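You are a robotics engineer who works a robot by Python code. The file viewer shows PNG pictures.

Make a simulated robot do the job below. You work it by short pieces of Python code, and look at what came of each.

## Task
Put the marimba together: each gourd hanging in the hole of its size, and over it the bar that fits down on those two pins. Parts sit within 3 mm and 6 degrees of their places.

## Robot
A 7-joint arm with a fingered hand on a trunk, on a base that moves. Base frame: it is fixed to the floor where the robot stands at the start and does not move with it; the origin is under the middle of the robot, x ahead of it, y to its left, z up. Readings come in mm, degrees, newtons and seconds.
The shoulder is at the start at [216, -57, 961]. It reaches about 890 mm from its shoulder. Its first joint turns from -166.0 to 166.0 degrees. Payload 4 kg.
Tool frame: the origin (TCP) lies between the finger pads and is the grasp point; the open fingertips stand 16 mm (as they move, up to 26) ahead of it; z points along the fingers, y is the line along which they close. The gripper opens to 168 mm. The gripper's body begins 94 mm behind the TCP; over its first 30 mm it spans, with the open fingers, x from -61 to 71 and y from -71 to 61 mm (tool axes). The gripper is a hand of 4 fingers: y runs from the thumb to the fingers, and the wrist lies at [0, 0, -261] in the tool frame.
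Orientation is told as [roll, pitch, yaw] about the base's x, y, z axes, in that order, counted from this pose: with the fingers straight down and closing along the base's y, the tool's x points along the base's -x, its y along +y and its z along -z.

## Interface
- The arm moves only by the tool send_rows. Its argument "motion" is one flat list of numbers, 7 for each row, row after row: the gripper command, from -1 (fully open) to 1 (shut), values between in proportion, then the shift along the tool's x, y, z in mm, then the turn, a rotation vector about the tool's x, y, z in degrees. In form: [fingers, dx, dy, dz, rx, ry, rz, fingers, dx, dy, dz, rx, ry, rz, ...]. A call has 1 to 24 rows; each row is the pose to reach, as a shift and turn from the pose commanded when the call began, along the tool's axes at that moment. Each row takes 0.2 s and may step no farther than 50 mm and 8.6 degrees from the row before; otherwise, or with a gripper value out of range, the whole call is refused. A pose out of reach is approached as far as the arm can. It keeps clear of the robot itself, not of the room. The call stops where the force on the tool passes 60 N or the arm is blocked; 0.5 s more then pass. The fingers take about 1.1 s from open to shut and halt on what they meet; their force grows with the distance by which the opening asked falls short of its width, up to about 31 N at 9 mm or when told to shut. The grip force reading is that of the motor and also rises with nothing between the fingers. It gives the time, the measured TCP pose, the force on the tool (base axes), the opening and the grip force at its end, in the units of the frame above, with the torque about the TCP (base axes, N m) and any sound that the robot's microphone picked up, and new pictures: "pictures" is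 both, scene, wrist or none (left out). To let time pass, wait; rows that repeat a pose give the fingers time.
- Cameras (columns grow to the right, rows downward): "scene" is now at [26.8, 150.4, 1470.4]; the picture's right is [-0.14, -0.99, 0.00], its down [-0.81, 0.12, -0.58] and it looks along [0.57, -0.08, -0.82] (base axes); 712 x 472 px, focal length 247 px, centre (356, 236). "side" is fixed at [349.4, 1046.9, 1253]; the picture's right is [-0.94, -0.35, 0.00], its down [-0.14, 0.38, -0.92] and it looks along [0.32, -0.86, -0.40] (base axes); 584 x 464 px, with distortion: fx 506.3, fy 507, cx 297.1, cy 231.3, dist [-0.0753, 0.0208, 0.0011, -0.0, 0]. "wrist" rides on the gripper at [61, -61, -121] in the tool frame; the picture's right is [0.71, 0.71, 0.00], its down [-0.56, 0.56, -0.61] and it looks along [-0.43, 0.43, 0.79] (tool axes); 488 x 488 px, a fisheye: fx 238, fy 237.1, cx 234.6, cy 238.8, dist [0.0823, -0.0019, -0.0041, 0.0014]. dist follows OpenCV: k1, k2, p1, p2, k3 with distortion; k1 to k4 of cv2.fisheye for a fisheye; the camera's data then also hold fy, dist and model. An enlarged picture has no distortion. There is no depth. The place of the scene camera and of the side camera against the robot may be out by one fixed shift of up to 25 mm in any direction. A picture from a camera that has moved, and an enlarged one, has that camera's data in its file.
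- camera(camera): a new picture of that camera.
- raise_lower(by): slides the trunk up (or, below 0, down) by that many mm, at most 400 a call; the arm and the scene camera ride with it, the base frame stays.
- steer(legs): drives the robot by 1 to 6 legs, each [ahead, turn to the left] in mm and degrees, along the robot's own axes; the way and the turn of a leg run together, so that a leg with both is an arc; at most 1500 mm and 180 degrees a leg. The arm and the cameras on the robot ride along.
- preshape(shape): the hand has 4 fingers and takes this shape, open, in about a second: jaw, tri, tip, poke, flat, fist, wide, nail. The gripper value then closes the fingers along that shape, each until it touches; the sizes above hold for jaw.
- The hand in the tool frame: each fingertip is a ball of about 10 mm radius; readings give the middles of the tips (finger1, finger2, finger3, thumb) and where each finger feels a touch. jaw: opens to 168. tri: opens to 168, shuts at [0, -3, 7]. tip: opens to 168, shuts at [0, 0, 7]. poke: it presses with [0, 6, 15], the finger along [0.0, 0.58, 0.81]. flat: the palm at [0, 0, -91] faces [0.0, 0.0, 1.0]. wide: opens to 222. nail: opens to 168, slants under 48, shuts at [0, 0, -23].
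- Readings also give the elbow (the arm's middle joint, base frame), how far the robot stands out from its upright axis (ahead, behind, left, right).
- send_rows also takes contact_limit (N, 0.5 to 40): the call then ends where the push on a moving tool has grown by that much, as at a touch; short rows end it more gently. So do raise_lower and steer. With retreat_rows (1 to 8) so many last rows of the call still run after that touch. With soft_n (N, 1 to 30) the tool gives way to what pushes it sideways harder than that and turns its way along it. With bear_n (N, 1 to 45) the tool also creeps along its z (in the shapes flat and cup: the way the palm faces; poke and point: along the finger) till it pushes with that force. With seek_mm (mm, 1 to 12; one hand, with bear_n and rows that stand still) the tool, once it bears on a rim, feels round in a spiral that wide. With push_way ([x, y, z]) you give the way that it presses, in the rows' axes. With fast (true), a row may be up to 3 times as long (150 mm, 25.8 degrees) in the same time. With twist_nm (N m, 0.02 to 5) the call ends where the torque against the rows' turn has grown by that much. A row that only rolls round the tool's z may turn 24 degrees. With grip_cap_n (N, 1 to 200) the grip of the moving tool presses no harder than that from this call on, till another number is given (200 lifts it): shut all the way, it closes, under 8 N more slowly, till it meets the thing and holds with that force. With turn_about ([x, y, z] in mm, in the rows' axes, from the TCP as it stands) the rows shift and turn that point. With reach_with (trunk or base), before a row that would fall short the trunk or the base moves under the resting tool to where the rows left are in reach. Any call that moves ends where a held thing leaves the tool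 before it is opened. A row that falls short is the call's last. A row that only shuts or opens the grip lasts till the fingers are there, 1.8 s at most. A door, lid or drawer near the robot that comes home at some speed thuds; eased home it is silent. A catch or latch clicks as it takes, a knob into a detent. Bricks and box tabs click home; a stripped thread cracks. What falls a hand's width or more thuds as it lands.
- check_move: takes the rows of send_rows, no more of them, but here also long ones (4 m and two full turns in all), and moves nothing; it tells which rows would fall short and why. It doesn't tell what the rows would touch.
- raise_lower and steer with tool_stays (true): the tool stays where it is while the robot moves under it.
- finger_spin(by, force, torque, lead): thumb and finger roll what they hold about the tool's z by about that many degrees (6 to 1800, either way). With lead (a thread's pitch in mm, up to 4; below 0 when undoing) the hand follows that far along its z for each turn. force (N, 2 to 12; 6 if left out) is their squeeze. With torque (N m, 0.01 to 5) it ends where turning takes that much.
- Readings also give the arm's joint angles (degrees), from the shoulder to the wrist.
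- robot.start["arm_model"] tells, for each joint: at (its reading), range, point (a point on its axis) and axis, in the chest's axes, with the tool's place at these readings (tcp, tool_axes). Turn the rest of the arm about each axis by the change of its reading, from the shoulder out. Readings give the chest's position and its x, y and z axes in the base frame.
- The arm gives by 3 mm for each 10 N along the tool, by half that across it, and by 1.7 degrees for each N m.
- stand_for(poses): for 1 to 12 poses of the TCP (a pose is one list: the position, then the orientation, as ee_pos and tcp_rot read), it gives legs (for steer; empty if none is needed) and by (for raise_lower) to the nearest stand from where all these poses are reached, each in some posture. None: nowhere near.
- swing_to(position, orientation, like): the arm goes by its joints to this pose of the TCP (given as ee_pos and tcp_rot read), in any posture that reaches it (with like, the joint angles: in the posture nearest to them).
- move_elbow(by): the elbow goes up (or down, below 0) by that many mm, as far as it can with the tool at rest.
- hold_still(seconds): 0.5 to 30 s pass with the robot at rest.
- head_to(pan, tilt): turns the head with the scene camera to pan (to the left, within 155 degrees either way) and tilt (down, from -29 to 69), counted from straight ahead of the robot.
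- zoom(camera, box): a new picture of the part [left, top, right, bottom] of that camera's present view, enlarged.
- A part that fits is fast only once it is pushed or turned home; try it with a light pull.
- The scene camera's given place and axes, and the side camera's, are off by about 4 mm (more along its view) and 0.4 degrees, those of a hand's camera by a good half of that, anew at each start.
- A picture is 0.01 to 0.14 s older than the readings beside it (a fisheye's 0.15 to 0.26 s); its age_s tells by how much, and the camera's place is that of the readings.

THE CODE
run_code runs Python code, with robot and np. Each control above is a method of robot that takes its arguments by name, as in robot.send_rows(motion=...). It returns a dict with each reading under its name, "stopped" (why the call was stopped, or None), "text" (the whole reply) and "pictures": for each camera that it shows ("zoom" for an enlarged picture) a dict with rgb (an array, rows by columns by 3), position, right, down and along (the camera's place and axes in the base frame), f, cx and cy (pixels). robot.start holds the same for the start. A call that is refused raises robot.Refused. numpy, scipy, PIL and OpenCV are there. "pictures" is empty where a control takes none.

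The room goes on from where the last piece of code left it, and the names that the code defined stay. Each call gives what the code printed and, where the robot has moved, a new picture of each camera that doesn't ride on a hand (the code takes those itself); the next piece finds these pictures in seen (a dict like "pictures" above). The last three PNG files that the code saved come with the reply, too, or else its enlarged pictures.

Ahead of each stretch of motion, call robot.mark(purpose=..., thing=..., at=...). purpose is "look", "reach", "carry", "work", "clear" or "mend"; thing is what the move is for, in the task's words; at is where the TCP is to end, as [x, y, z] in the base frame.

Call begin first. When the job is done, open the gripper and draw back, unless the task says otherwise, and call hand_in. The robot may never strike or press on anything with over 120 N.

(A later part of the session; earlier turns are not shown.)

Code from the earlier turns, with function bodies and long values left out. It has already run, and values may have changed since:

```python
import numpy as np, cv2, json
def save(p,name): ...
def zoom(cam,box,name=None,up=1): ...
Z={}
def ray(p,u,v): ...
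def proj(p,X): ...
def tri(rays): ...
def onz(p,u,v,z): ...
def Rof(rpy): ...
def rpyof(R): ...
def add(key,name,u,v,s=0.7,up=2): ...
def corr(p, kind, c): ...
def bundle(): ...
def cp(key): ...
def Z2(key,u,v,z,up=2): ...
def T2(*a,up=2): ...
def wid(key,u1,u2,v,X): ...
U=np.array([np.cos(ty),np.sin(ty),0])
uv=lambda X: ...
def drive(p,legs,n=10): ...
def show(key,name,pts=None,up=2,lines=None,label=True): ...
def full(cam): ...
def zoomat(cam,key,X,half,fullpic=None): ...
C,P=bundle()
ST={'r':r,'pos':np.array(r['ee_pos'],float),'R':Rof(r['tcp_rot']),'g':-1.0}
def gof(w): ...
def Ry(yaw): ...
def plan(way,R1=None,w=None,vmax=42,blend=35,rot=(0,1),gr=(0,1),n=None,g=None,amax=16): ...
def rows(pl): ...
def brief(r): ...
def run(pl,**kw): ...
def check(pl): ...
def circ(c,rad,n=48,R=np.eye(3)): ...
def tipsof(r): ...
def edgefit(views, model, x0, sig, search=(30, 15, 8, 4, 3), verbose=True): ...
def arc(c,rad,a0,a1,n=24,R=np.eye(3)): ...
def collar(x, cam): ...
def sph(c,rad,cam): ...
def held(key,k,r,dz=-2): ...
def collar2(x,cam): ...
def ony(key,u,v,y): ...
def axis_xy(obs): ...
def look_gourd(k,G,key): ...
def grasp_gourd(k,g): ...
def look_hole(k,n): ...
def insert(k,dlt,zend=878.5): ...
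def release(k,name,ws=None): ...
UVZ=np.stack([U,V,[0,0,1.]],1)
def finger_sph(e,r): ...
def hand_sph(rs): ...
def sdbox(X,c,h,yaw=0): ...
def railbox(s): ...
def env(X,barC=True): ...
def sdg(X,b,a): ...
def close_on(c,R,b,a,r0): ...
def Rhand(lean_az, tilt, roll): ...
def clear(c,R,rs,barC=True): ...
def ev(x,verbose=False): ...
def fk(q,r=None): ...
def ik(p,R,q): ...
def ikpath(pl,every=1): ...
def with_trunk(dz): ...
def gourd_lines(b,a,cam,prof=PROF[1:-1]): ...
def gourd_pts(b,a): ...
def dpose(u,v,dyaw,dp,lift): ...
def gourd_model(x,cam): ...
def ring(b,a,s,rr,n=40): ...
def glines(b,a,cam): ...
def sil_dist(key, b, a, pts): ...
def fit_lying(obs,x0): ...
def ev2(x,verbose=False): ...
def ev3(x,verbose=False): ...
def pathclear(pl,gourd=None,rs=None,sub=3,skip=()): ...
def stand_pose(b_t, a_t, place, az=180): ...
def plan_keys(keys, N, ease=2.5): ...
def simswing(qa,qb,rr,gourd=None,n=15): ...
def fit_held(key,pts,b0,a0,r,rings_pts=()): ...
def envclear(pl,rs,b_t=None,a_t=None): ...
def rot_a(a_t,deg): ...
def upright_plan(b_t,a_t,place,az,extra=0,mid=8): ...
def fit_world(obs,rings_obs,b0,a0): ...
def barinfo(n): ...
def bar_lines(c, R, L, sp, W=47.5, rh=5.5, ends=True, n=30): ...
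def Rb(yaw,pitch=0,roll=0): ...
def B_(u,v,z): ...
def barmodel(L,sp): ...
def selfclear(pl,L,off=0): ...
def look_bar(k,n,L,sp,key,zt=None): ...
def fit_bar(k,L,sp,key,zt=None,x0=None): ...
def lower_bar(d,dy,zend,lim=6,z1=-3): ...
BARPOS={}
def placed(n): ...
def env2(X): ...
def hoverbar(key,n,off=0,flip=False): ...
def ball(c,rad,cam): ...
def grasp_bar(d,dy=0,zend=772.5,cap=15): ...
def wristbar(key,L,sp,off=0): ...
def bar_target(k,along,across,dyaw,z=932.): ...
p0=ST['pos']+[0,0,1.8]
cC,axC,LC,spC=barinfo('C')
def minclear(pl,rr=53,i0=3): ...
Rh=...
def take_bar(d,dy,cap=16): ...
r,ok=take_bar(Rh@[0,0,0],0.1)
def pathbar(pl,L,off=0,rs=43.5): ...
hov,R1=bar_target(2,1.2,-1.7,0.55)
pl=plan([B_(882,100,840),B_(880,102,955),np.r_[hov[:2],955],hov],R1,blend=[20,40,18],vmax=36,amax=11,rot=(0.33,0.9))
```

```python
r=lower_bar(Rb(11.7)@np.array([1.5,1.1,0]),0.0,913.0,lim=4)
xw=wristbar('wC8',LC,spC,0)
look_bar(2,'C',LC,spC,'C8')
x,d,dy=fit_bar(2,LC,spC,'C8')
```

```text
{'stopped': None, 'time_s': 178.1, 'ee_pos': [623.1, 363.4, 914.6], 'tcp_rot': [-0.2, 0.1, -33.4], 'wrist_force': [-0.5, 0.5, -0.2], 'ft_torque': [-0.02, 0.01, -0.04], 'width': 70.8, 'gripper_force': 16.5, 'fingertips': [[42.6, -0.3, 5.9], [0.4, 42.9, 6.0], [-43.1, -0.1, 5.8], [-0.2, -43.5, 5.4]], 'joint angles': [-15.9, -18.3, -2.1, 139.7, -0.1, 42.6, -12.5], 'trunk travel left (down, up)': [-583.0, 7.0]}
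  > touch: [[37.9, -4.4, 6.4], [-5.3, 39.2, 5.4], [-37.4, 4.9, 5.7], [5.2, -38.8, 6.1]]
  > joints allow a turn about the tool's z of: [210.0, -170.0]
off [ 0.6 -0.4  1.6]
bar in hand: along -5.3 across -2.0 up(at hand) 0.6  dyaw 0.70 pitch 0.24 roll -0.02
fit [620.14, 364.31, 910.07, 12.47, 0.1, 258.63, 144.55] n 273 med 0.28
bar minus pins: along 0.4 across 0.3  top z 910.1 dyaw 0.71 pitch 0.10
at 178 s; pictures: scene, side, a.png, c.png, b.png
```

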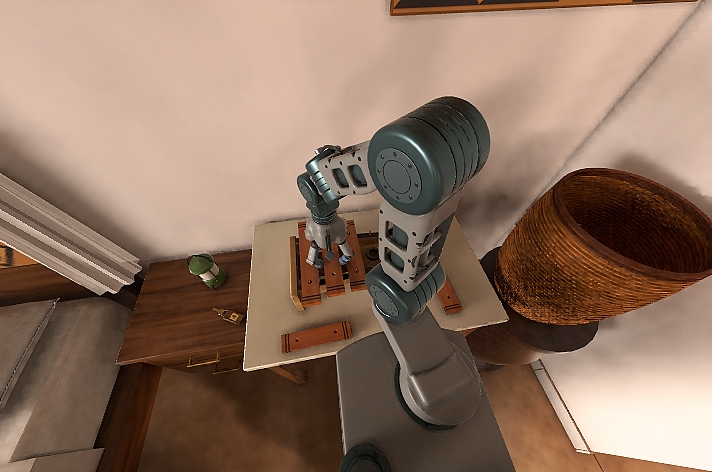

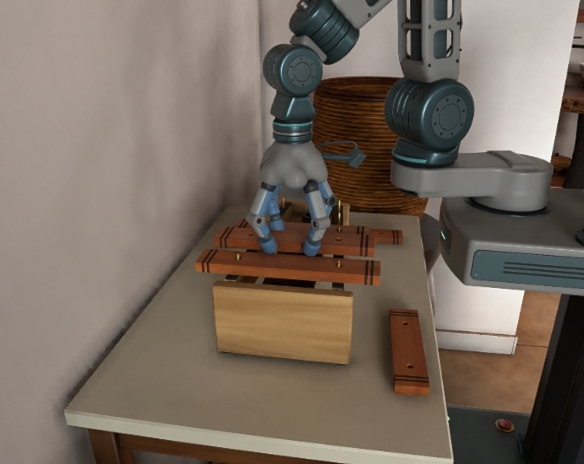

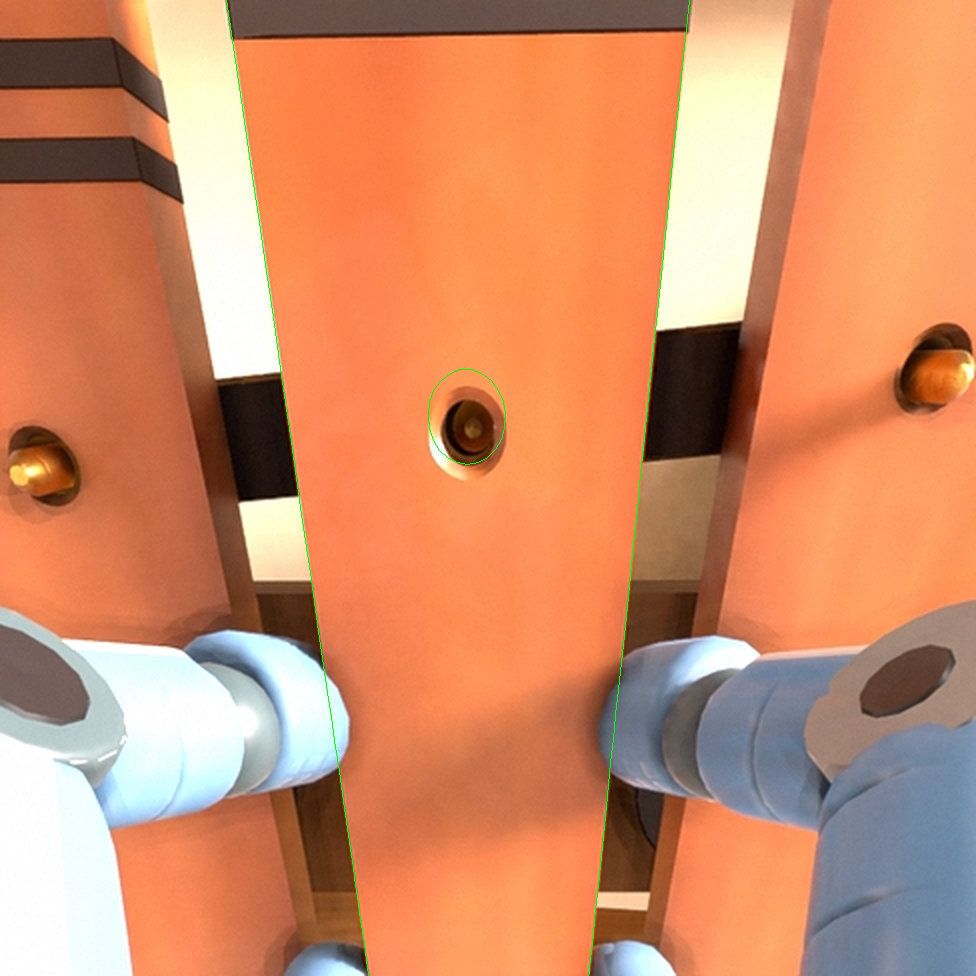

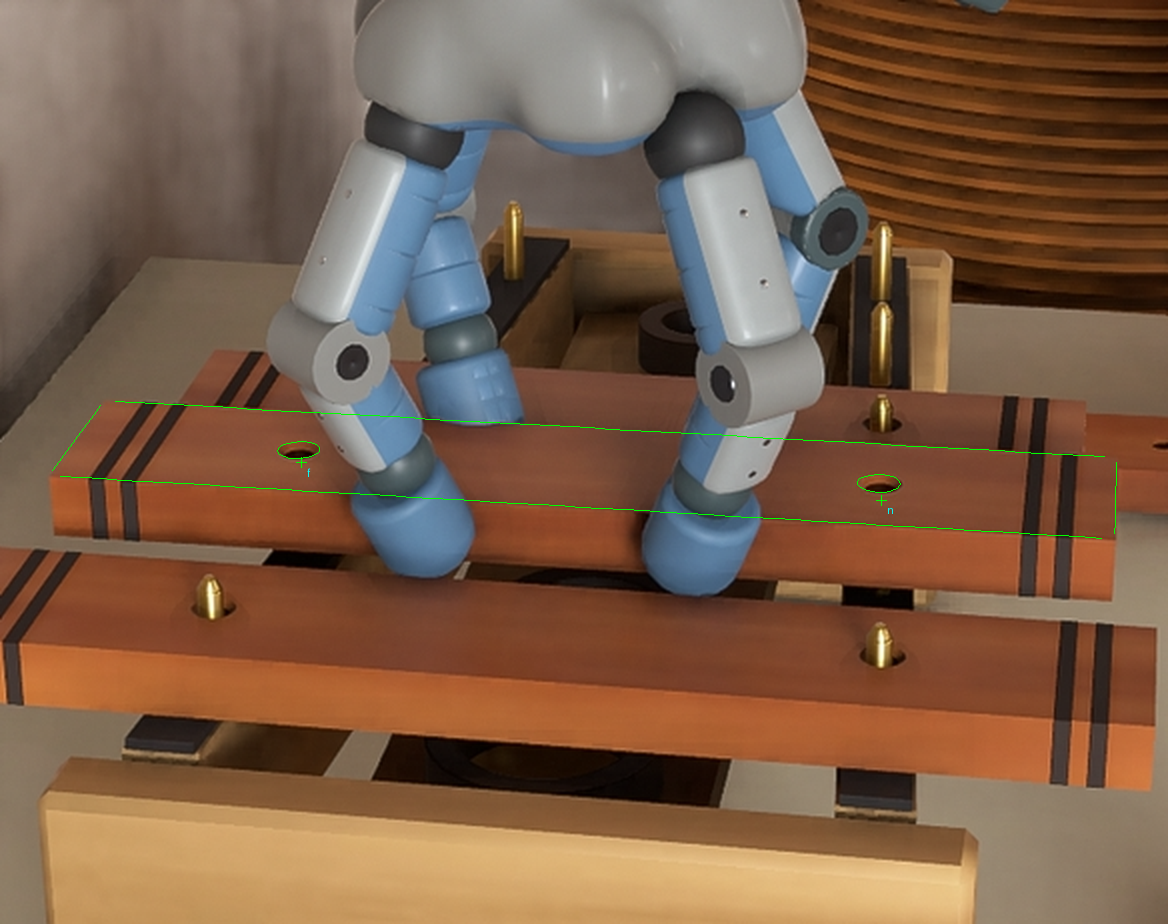

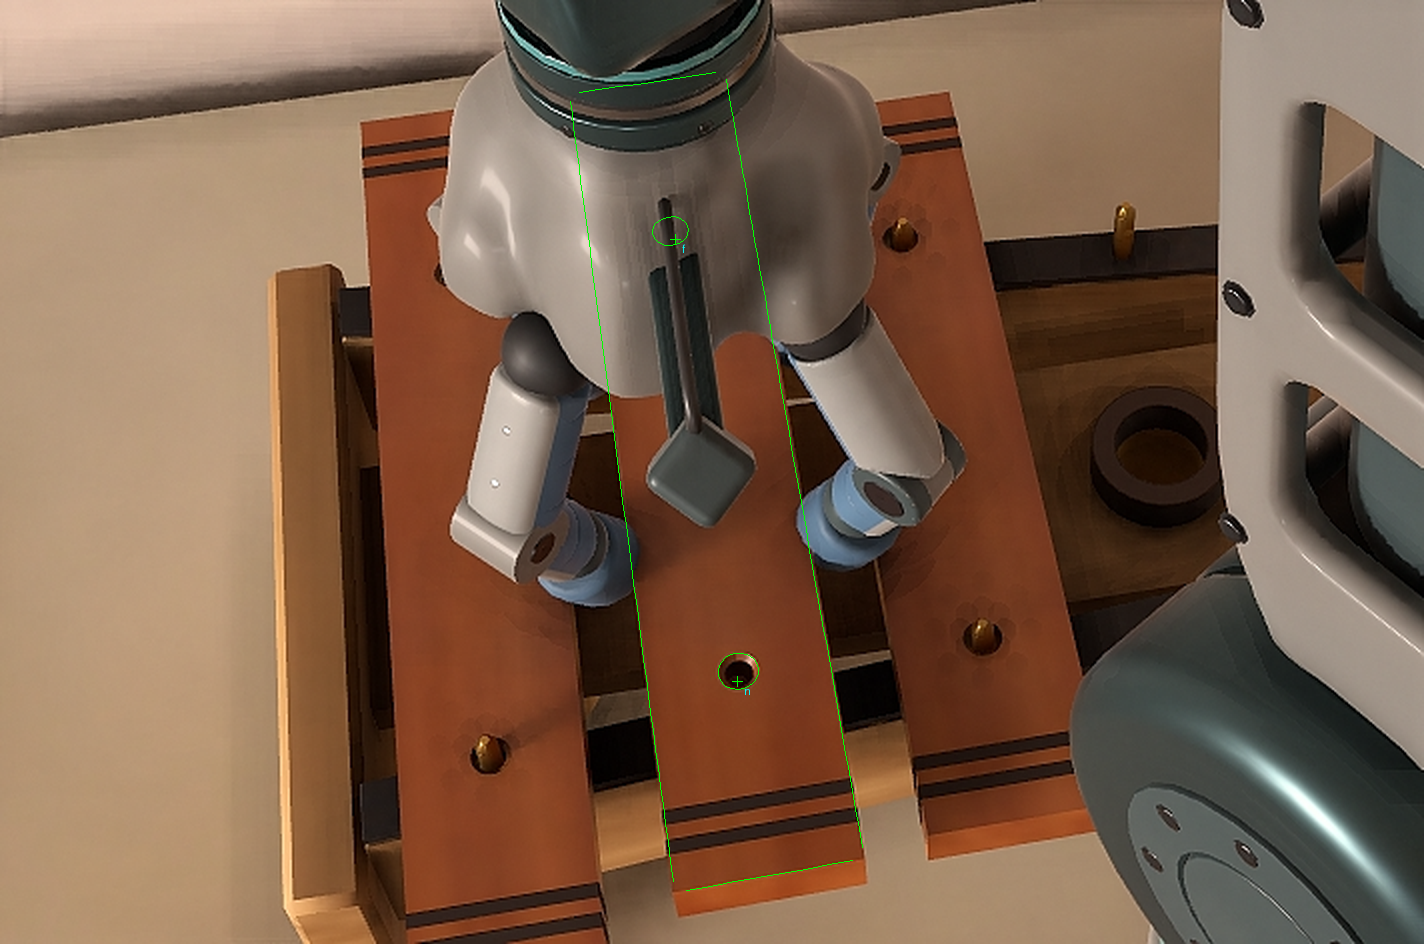

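```python
robot.mark(purpose='clear',thing='second longest bar',at=(ST['pos']+[0,0,45]).tolist())
p0=ST['pos'].copy()
r=run([(p0+[0,0,1],ST['R'],gof(76)),(p0+[0,0,3],ST['R'],gof(82))])
look_bar(2,'C',LC,spC,'C9',zt=897.8)
x,d,dy=fit_bar(2,LC,spC,'C9',zt=897.8)
```

```text
{'stopped': None, 'time_s': 179.4, 'ee_pos': [622.8, 363.9, 917.6], 'tcp_rot': [-0.2, 0.1, -33.4], 'wrist_force': [1.0, -0.1, -0.1], 'ft_torque': [-0.01, 0.03, 0.01], 'width': 81.3, 'gripper_force': 0.1, 'fingertips': [[48.9, -0.3, 5.5], [0.6, 49.4, 6.4], [-49.3, 0.2, 6.7], [0.8, -48.9, 6.2]], 'joint angles': [-15.9, -18.3, -2.7, 139.4, -0.1, 43.4, -12.5], 'trunk travel left (down, up)': [-583.0, 7.0]}
  > joints allow a turn about the tool's z of: [210.0, -170.0]
off [0.3 0.1 1.6]
fit [620.53, 364.05, 897.77, 12.01, 0.04, 259.02, 145.04] n 295 med 0.27
bar minus pins: along 0.8 across 0.0  top z 897.8 dyaw 0.25 pitch 0.04
at 179 s; pictures: scene, side, c.png, b.png
```

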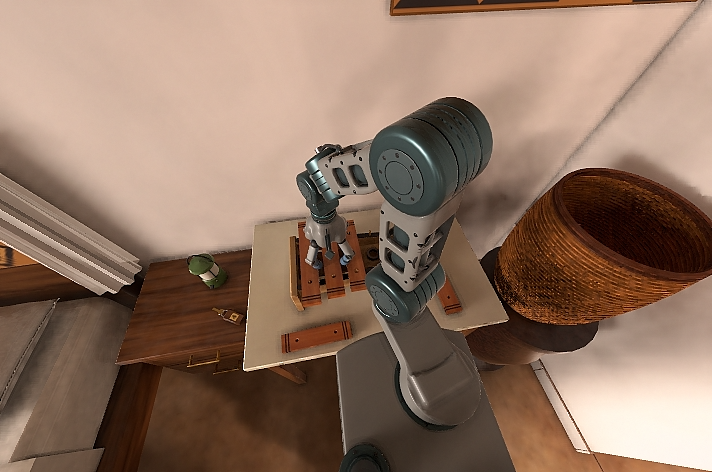

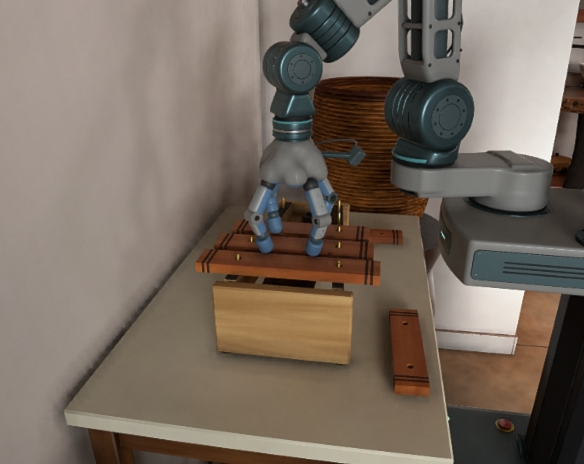

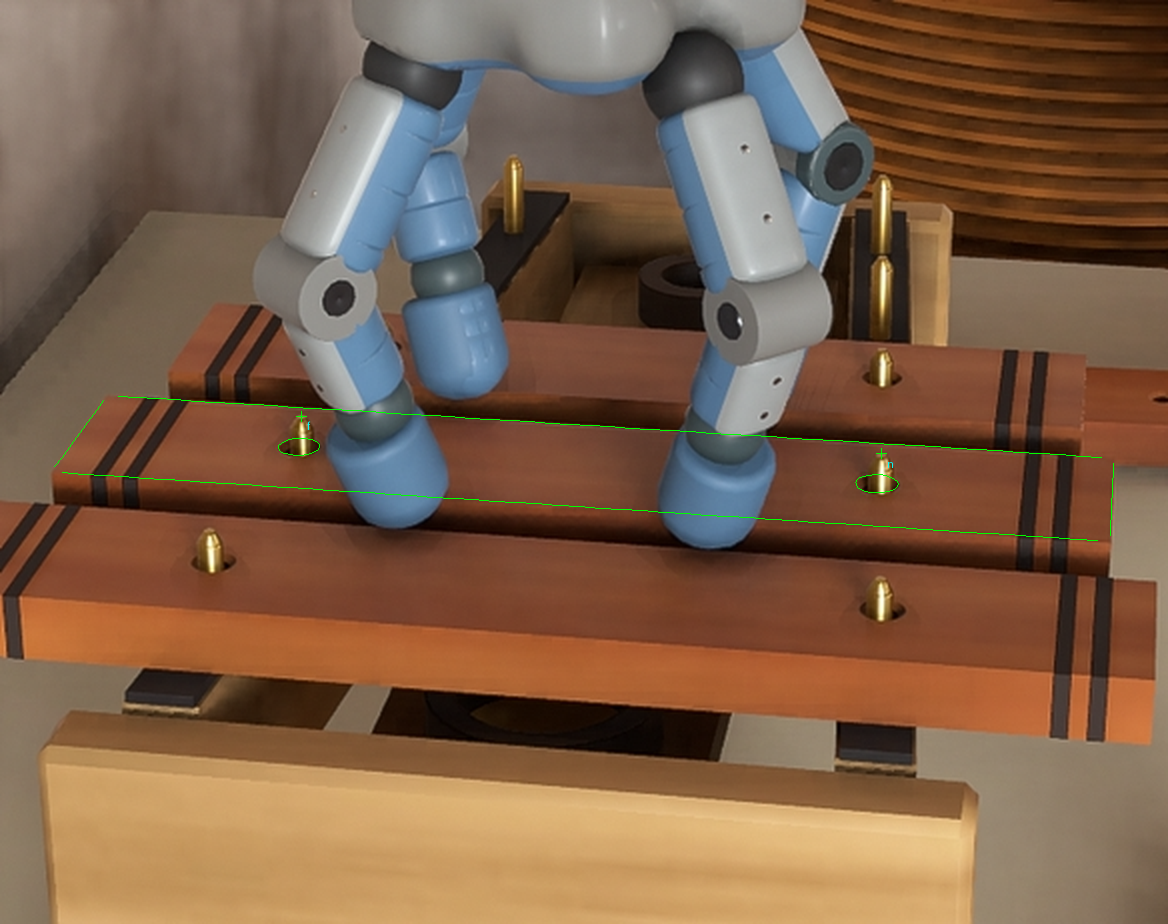

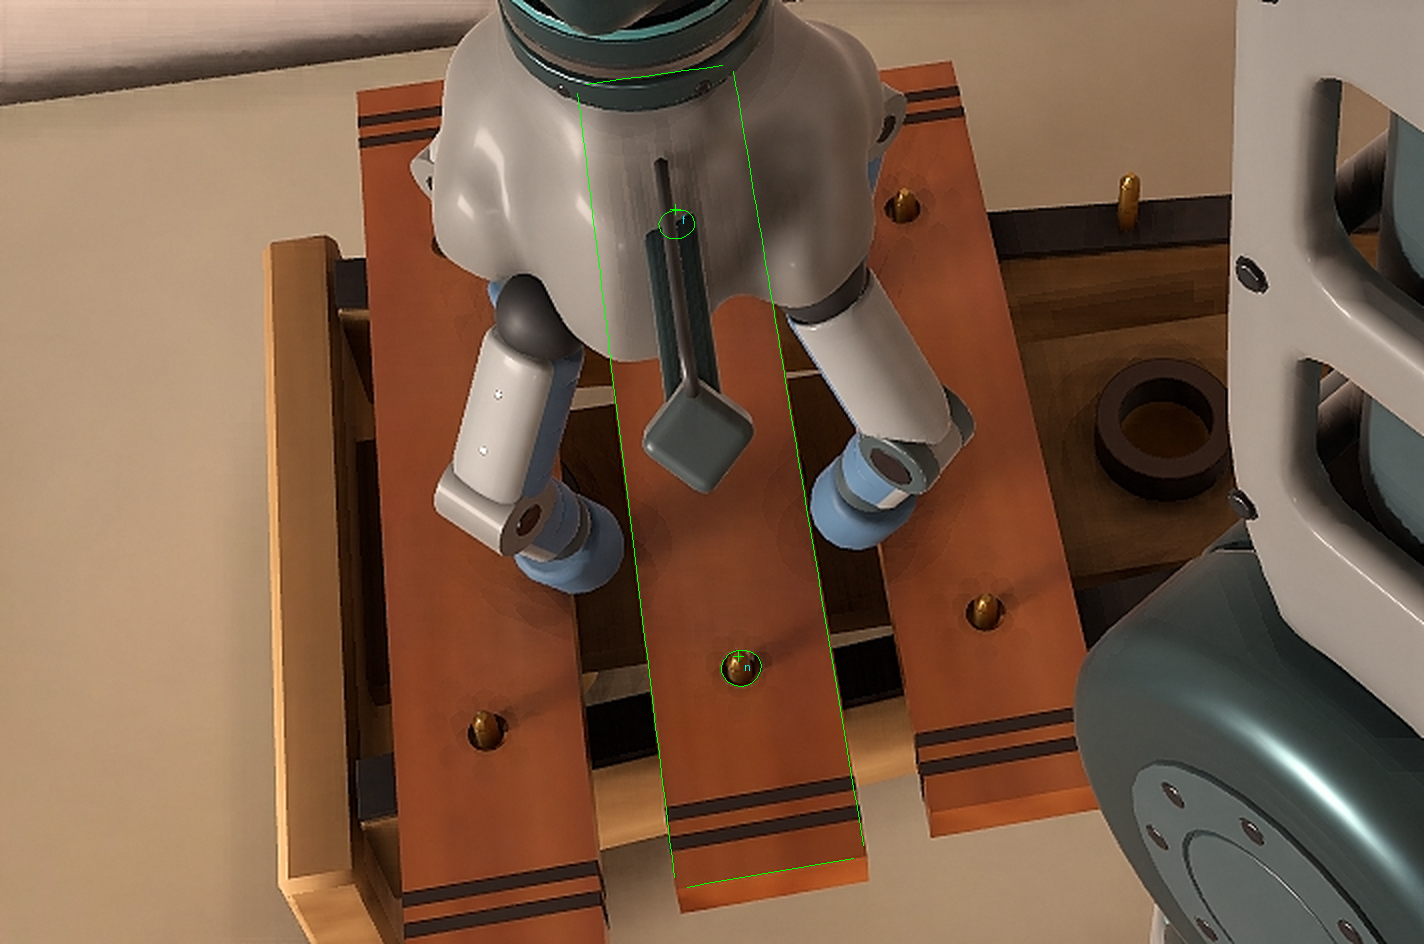

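```python
placed('C'); BARPOS['E']=(BARPOS['E'][0],11.7,279.5); BARPOS['C']=(BARPOS['C'][0],11.7,260)
cB,axB,LB,spB=barinfo('B'); aB=(P['Bl']-P['Br']); aB[2]=0; aB/=np.linalg.norm(aB); print(uv(cB),axB,spB)
RB=Ry(axB+180-45)
def hc_(p,R,rr):
    Pp,s=hand_sph([rr]*4); X=(p+Pp@R.T)@UVZ; return {k:round(float((v-s).min()),1) for k,v in env2(X).items() if (v-s).min()<20 and k not in('table','barB')}
for off in (50,55,60,64):
    print(off,hc_(np.r_[(cB+off*aB)[:2],777],RB,52),hc_(np.r_[(cB+off*aB)[:2],777],RB,43.5))
print()
for h in (0,10,20,30,40,55,70,90,120):
    print(h,[ (off,min(list(hc_(np.r_[(cB+off*aB)[:2],777+h],RB,52).values())+[20])) for off in (60,66,72,80,90,100)])
Z['sa']=full('scene')
for px in [(245,370),(254,225),(508,320)]: print(uv(Z2('sa',*px,757.7,up=1)))
```

```text
[487.7 307.7 773.9] -76.16597993253214 111.97057702535481
50 {'barE': 3.1} {'barE': 3.1}
55 {'barE': 4.9} {'barE': 4.9}
60 {'barE': 7.5} {'barE': 7.5}
64 {'barE': 10.1} {'barE': 10.1}

0 [(60, 7.5), (66, 11.4), (72, 15.9), (80, 20), (90, 20), (100, 20)]
10 [(60, 7.5), (66, 11.4), (72, 15.1), (80, 20), (90, 20), (100, 20)]
20 [(60, 2.7), (66, 5.8), (72, 10.1), (80, 16.8), (90, 20), (100, 20)]
30 [(60, 0.7), (66, 1.9), (72, 4.8), (80, 10.5), (90, 19.1), (100, 20)]
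40 [(60, -7.0), (66, -5.3), (72, -0.6), (80, 6.5), (90, 13.3), (100, 20)]
55 [(60, -12.1), (66, -12.1), (72, -10.1), (80, -2.7), (90, 7.2), (100, 17.1)]
70 [(60, -17.1), (66, -16.9), (72, -11.0), (80, -3.0), (90, 7.0), (100, 17.0)]
90 [(60, -6.9), (66, -5.9), (72, -2.3), (80, 4.9), (90, 12.3), (100, 20)]
120 [(60, -1.2), (66, 1.8), (72, 6.2), (80, 13.2), (90, 20), (100, 20)]
[435.3 510.  757.7]
[949.7 519.8 757.7]
[ 440.3 -277.   757.7]
at 179 s; pictures: none, as the robot has not moved
```

```python
r=run(plan([ST['pos']+[0,0,42]],w=86,vmax=25,amax=14))
OFFB=60; gB=cB+OFFB*aB
robot.mark(purpose='reach',thing='shortest bar',at=[float(gB[0]),float(gB[1]),777.])
r=robot.steer(legs=[[-110,0]]); brief(r); ST['r']=r; ST['pos']=np.array(r['ee_pos'],float); ST['R']=Rof(r['tcp_rot'])
print(r['robot x, y, heading'],r['chest position'])
hov=np.r_[(cB+88*aB)[:2]+[-1,-1],814]
pl=plan([np.r_[(cB+108*aB-8*U)[:2],958],np.r_[(cB+104*aB-6*U)[:2],838],hov],RB,w=88,blend=[50,14],rot=(0.03,0.62),vmax=40,amax=11)
check(pl); minclear(pl,53,0)
qq=r['joint angles']
for p,R,g in pl:
    qq,e=ik(p,R,qq); print(np.round(uv(p)),round(rpyof(R)[2]),np.round(qq),round(e,1),hc_(p,R,53))
```

```text
{'stopped': None, 'time_s': 180.7, 'ee_pos': [621.8, 361.3, 959.0], 'tcp_rot': [-0.2, 0.1, -33.4], 'wrist_force': [0.6, -0.6, 0.5], 'ft_torque': [-0.03, -0.01, -0.02], 'width': 85.3, 'gripper_force': 0.0, 'fingertips': [[53.1, 0.1, 7.7], [0.2, 51.8, 6.6], [-51.1, 0.2, 5.9], [-0.8, -51.4, 6.5]], 'joint angles': [-15.8, -18.5, -8.9, 136.0, -0.1, 53.1, -12.5], 'trunk travel left (down, up)': [-583.0, 7.0]}
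  > joints allow a turn about the tool's z of: [210.0, -170.0]
off [-0.7 -2.5  1. ]
{'stopped': None, 'time_s': 181.9, 'ee_pos': [514.5, 343.7, 958.8], 'tcp_rot': [-0.2, 0.1, -33.4], 'wrist_force': [-0.2, 0.4, 0.6], 'ft_torque': [0.01, 0.02, 0.0], 'width': 85.3, 'gripper_force': 0.0, 'fingertips': [[53.1, 0.1, 7.7], [0.2, 51.8, 6.6], [-51.9, -0.5, 6.3], [-0.8, -51.4, 6.5]], 'joint angles': [-15.8, -18.5, -8.9, 136.0, -0.1, 53.1, -12.5], 'trunk travel left (down, up)': [-583.0, 7.0]}
[132.5, 91.4, 9.5] [128.9, 91.9, 1099.3]
23 rows every row is in reach
fingertips at the last pose, as now bent (base frame): [[367.0, 436.0, 807.0], [350.0, 508.0, 808.0], [421.0, 525.0, 808.0], [439.0, 454.0, 807.0]]
{'endL': 23.0, 'barE': 12.4, 'barB': 25.9}
[570. 239. 959.] -32 [-16. -19.  -9. 136.  -0.  53. -13.] 0.0 {}
[567. 246. 959.] -27 [-16. -20.  -9. 136.  -0.  53. -17.] 0.0 {}
[561. 257. 959.] -21 [-17. -22.  -8. 135.  -0.  53. -20.] 0.0 {}
[552. 272. 959.] -14 [-18. -24.  -8. 135.  -0.  53. -24.] 0.0 {}
[544. 288. 959.] -7 [-19. -26.  -7. 135.   0.  53. -28.] 0.0 {}
[536. 303. 959.] 1 [-20. -28.  -7. 134.   0.  53. -33.] 0.0 {}
[527. 318. 958.] 9 [-21. -30.  -6. 133.   0.  53. -38.] 0.0 {}
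[519. 334. 958.] 17 [-22. -32.  -5. 132.   0.  53. -43.] 0.0 {}
[511. 349. 958.] 25 [-23. -34.  -3. 130.   0.  53. -48.] 0.0 {}
[502. 364. 958.] 33 [-24. -36.  -2. 129.   0.  53. -53.] 0.0 {}
[494. 380. 958.] 40 [-25. -37.  -0. 127.   0.  53. -58.] 0.0 {}
[486. 395. 953.] 47 [-26. -38.   2. 126.   0.  52. -62.] 0.0 {}
[480. 406. 943.] 53 [-27. -39.   4. 125.   0.  50. -67.] 0.0 {}
[476. 413. 927.] 58 [-27. -40.   7. 126.   0.  47. -70.] 0.0 {}
[476. 414. 909.] 59 [-27. -40.  10. 127.   0.  44. -71.] 0.0 {}
[476. 413. 892.] 59 [-27. -40.  12. 127.   0.  40. -71.] 0.0 {}
[476. 413. 874.] 59 [-27. -40.  15. 128.   0.  37. -71.] 0.0 {}
[477. 412. 857.] 59 [-27. -40.  18. 129.   0.  33. -72.] 0.0 {}
[477. 410. 840.] 59 [-27. -40.  21. 129.   0.  30. -72.] 0.0 {'barE': 19.6}
[479. 405. 828.] 59 [-26. -40.  23. 130.   0.  27. -72.] 0.0 {'barE': 14.6}
[481. 399. 820.] 59 [-26. -41.  24. 130.   0.  25. -73.] 0.0 {'barE': 12.4}
[482. 396. 816.] 59 [-26. -41.  25. 131.   0.  24. -73.] 0.0 {'barE': 12.7}
[482. 395. 814.] 59 [-25. -41.  25. 131.   0.  24. -73.] 0.0 {'barE': 13.0}
at 182 s; pictures: scene, side
```

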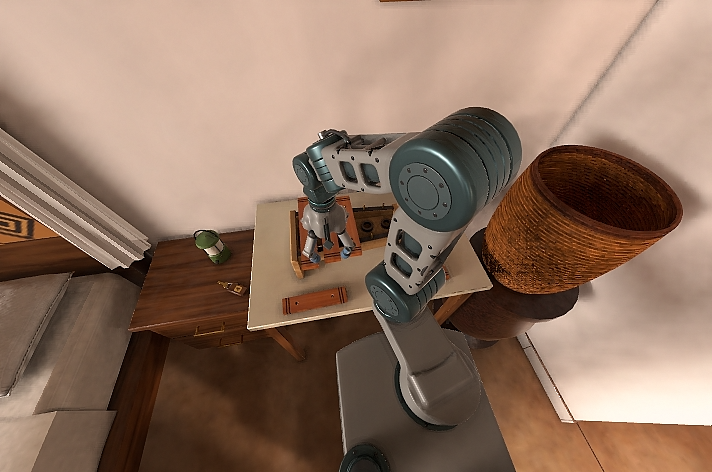

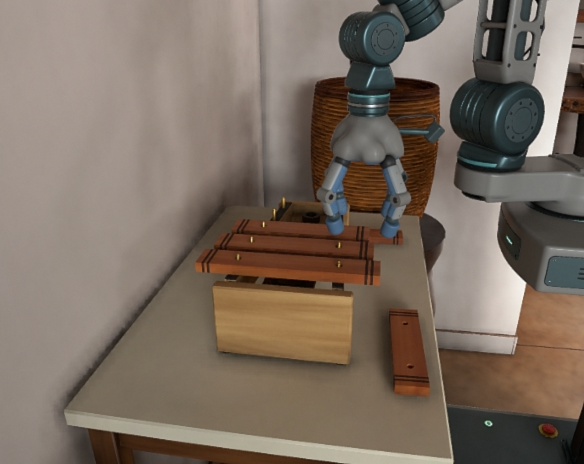

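```python
pts={k:P[k] for k in ['Bl','Br','Bfl','Bfr','Bnl','pn1','pf5','pn5','pf4','pn4','pn3']}
zoomat('scene','sG',np.array(list(pts.values())),8); show('sG','a.png',pts,lines=bar_lines(cB,Rb(axB),LB,spB),label=False)
T=tipsof(ST['r']); zoomat('side','dG',np.array(list(T)+[P['pn1']]),22); cam=cp('dG')
show('dG','b.png',{'pn1':P['pn1']},lines=[ball(np.array(t),10.5,cam) for t in T])
```

```text
at 182 s; pictures: a.png, b.png
```

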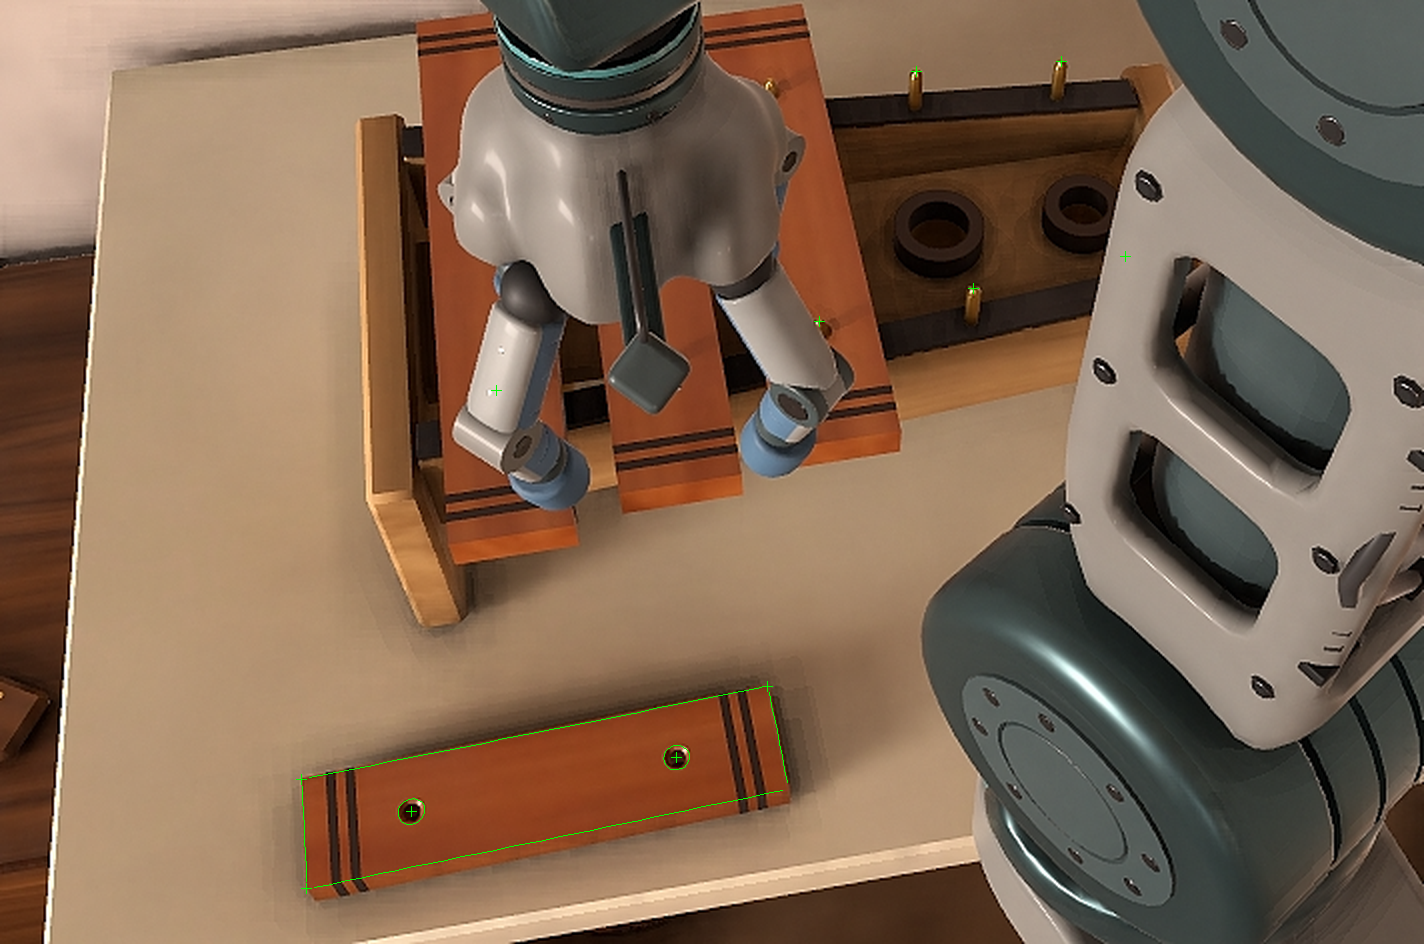

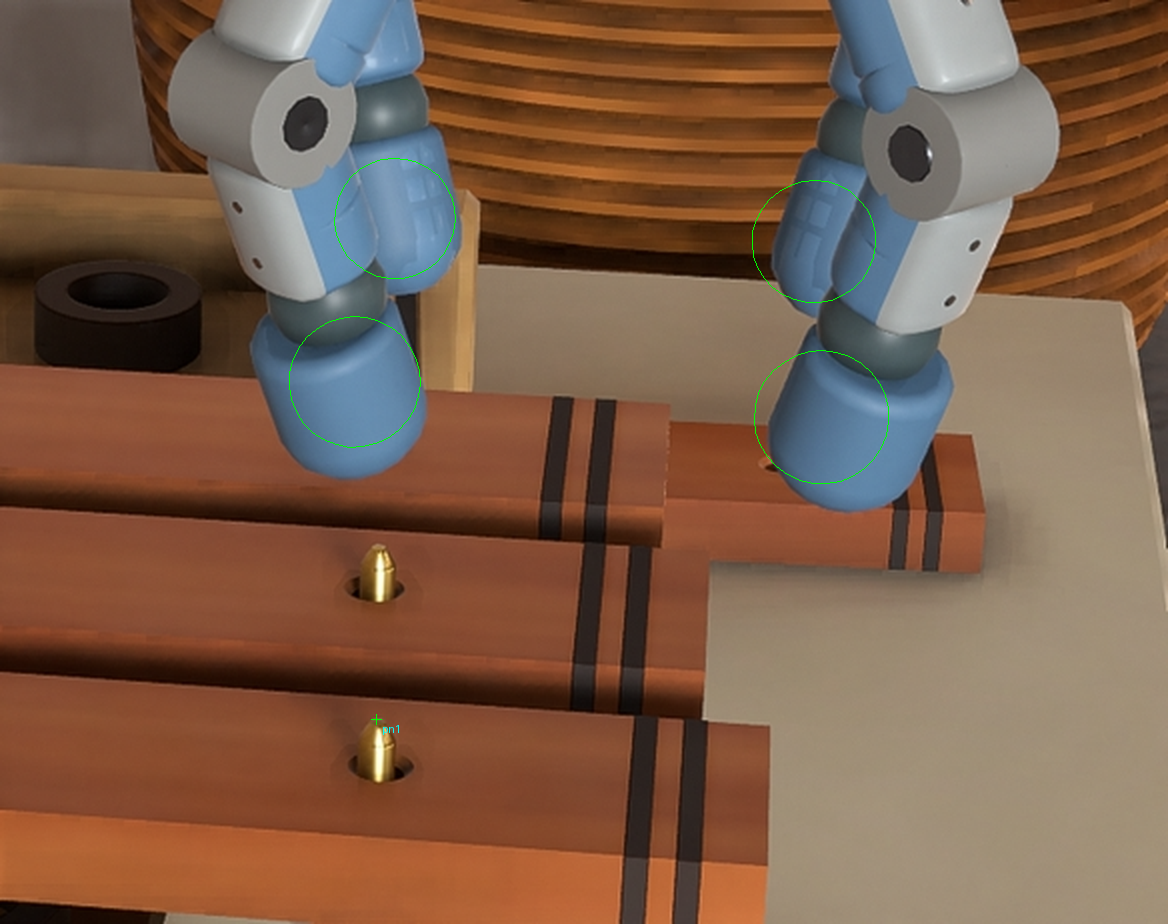

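```python
r=run(pl)
def hoverbar2(key,n,off):
    c,ax,L,sp=barinfo(n); r=ST['r']; f=full('wrist'); R=Rof(r['tcp_rot']); p=f['position']-R@[61,-61,-121]
    a=R@np.array([-1,1,0])/2**.5; yaw=np.degrees(np.arctan2(a[1],a[0])); yb=ax if abs((ax-yaw+180)%360-180)<90 else ax+180
    zoomat('wrist',key,np.array([c+a*L/2,np.r_[(p-a*100)[:2],c[2]]]),40,f)
    m=lambda x,cam: bar_lines(x[:3],Rb(x[3]),L,sp,W=48,rh=5.15,ends=True,n=60)
    x=edgefit([key],lambda x,cam:m(x,cam)[:2],np.r_[c-3.5*a+[0,0,2],yb],[8,8,5,3],search=(20,12,6,4),verbose=False)
    x=edgefit([key],m,x,[8,8,5,3],search=(14,8,5,3),verbose=False)
    show(key,'a.png',lines=m(x,None)); d=Rb(yaw).T@(x[:3]-p)
    print('bar minus hand: along %.1f across %.1f up %.1f dyaw %.2f top z %.1f'%(d[0],d[1],d[2],(x[3]-yaw+180)%360-180,x[2]),'bar minus P',Rb(yaw).T@(x[:3]-c),'P minus ee',Rb(yaw).T@(c-r['ee_pos'])); return x,d,(x[3]-yaw+180)%360-180,Rb(yaw)
x,d,dy,Rh=hoverbar2('wB3','B',88)
zoomat('side','dB2',np.array(list(tipsof(r))+[cB,cB+[0,0,170]]),35); show('dB2','c.png',lines=bar_lines(cB,Rb(axB),LB,spB))
Z['wB']=full('wrist'); show('wB','b.png')
```

```text
{'stopped': None, 'time_s': 186.9, 'ee_pos': [394.1, 481.7, 815.6], 'tcp_rot': [0.1, 0.1, 58.8], 'wrist_force': [0.4, 0.2, -0.8], 'ft_torque': [-0.05, 0.04, 0.0], 'width': 87.6, 'gripper_force': 0.0, 'fingertips': [[53.2, -0.3, 5.5], [0.2, 51.8, 6.6], [-53.5, 0.0, 5.9], [-0.5, -52.9, 7.0]], 'joint angles': [-25.0, -41.4, 24.9, 130.8, -0.1, 24.3, -72.7], 'trunk travel left (down, up)': [-583.0, 7.0]}
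  > joints allow a turn about the tool's z of: [270.0, -100.0]
off [-2.2  0.4  1.6]
bar minus hand: along -91.4 across -6.4 up -37.8 dyaw 0.06 top z 776.2 bar minus P [-2.7 -2.5  2.3] P minus ee [-88.2  -3.3 -41.7]
at 187 s; pictures: scene, side, a.png, c.png, b.png
```

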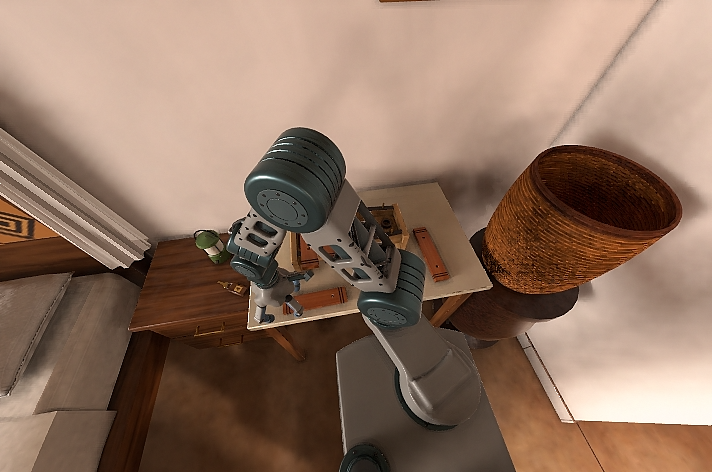

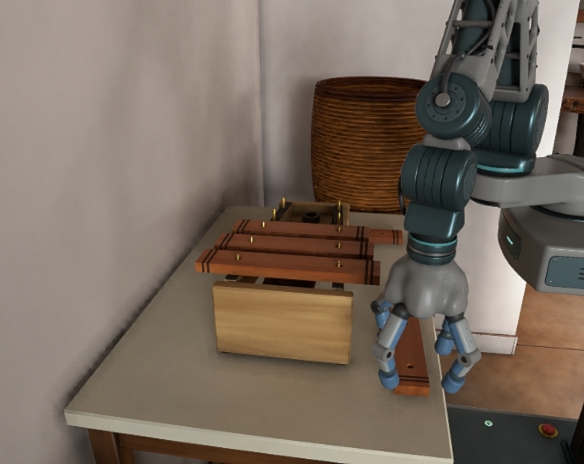

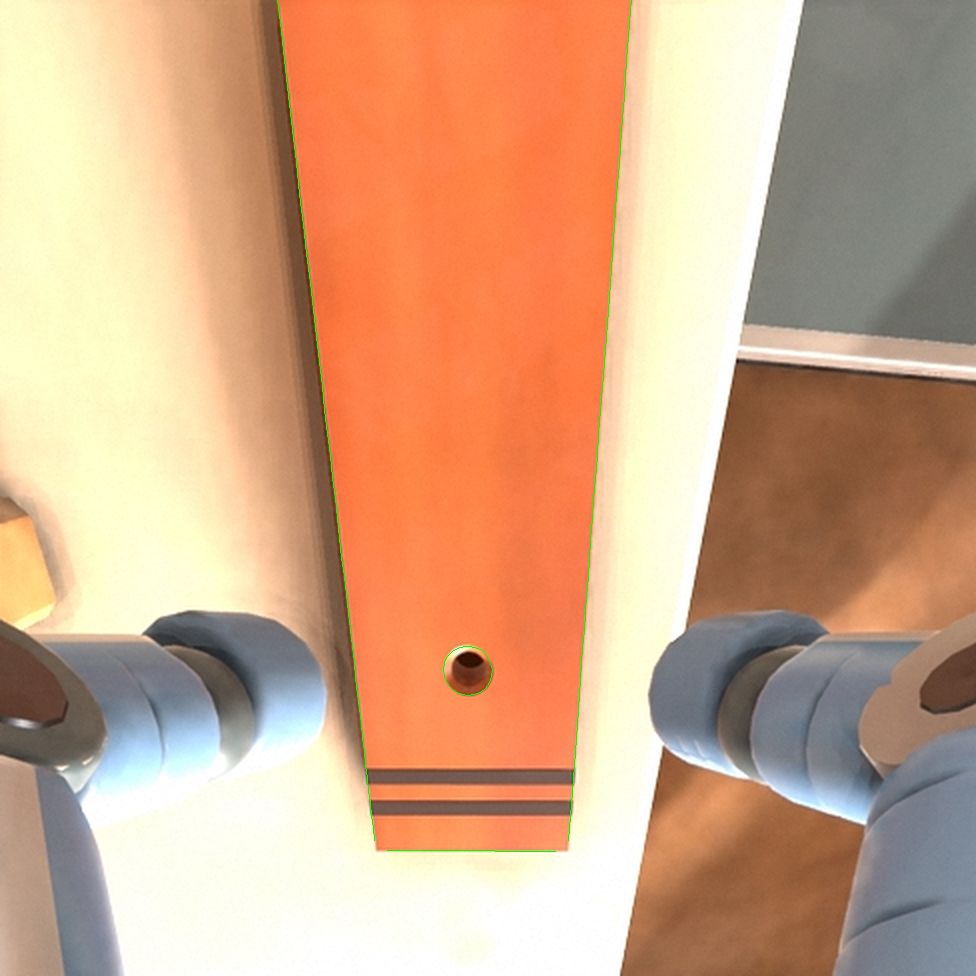

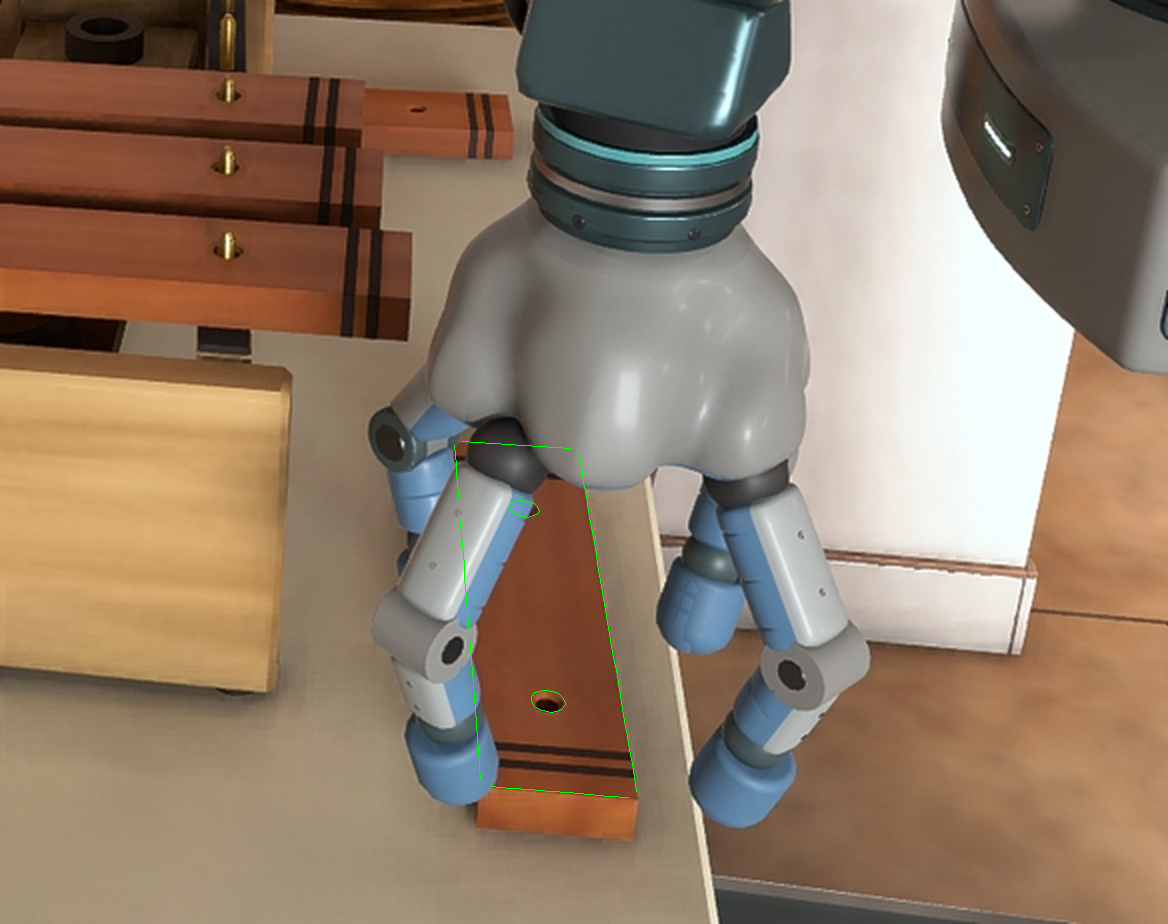

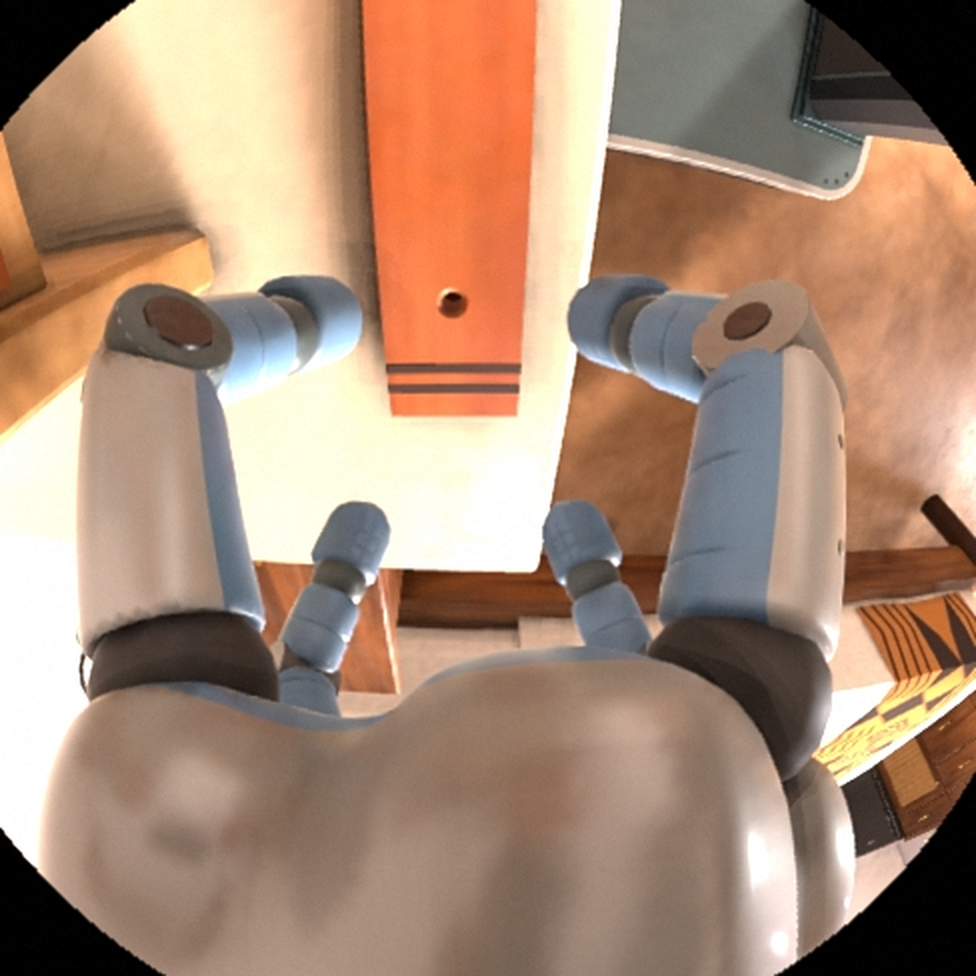

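```python
p0=ST['pos'].copy(); way=[]
for z,off,fa in [(810,84,.5),(806,80,1),(801,75.5,1),(796,71,1),(792,67.5,1),(788,64,1),(784,61.5,1),(779.5,60,1),(775,60,1)]:
    way.append((np.r_[(p0+Rh@[off-88,-4.3*fa,0])[:2],z],ST['R'],gof(87)))
print([hc_(p,R,52.5) for p,R,g in way])
r=run(way,contact_limit=2)
Z['wB']=full('wrist'); show('wB','b.png')
zoomat('side','dB2',np.array(list(tipsof(r))+[cB,cB+[0,0,170]]),35); show('dB2','c.png',lines=bar_lines(cB,Rb(axB),LB,spB))
```

```text
[{'barE': 11.5}, {'endL': 18.5, 'barE': 9.9}, {'endL': 18.6, 'barE': 9.9}, {'endL': 19.3, 'barE': 7.6}, {'barE': 7.2}, {'barE': 7.3}, {'barE': 5.6}, {'barE': 4.7}, {'barE': 4.7}]
{'stopped': "stopped in row 9: the force on the tool changed by as much as was asked; the commanded pose now lies on the row's line, as far along as the tool got", 'time_s': 189.7, 'ee_pos': [406.5, 455.7, 776.7], 'tcp_rot': [-0.1, 0.0, 58.9], 'wrist_force': [0.3, 0.0, 1.7], 'ft_torque': [-0.04, -0.07, 0.04], 'width': 87.6, 'gripper_force': 0.1, 'fingertips': [[53.2, -0.3, 5.5], [0.6, 52.1, 6.0], [-53.5, 0.0, 5.9], [-0.5, -52.9, 7.0]], 'joint angles': [-22.2, -41.9, 31.1, 133.6, 0.1, 15.3, -75.0], 'trunk travel left (down, up)': [-583.0, 7.0]}
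  > touch: [-, -, -, [0.1, -57.2, 17.5]]
  > joints allow a turn about the tool's z of: [270.0, -100.0]
  > stopped in row 9: the force on the tool changed by as much as was asked; the commanded pose now lies on the row's line, as far along as the tool got
off [-0.7  0.6  1.7]
at 190 s; pictures: scene, side, b.png, c.png
```

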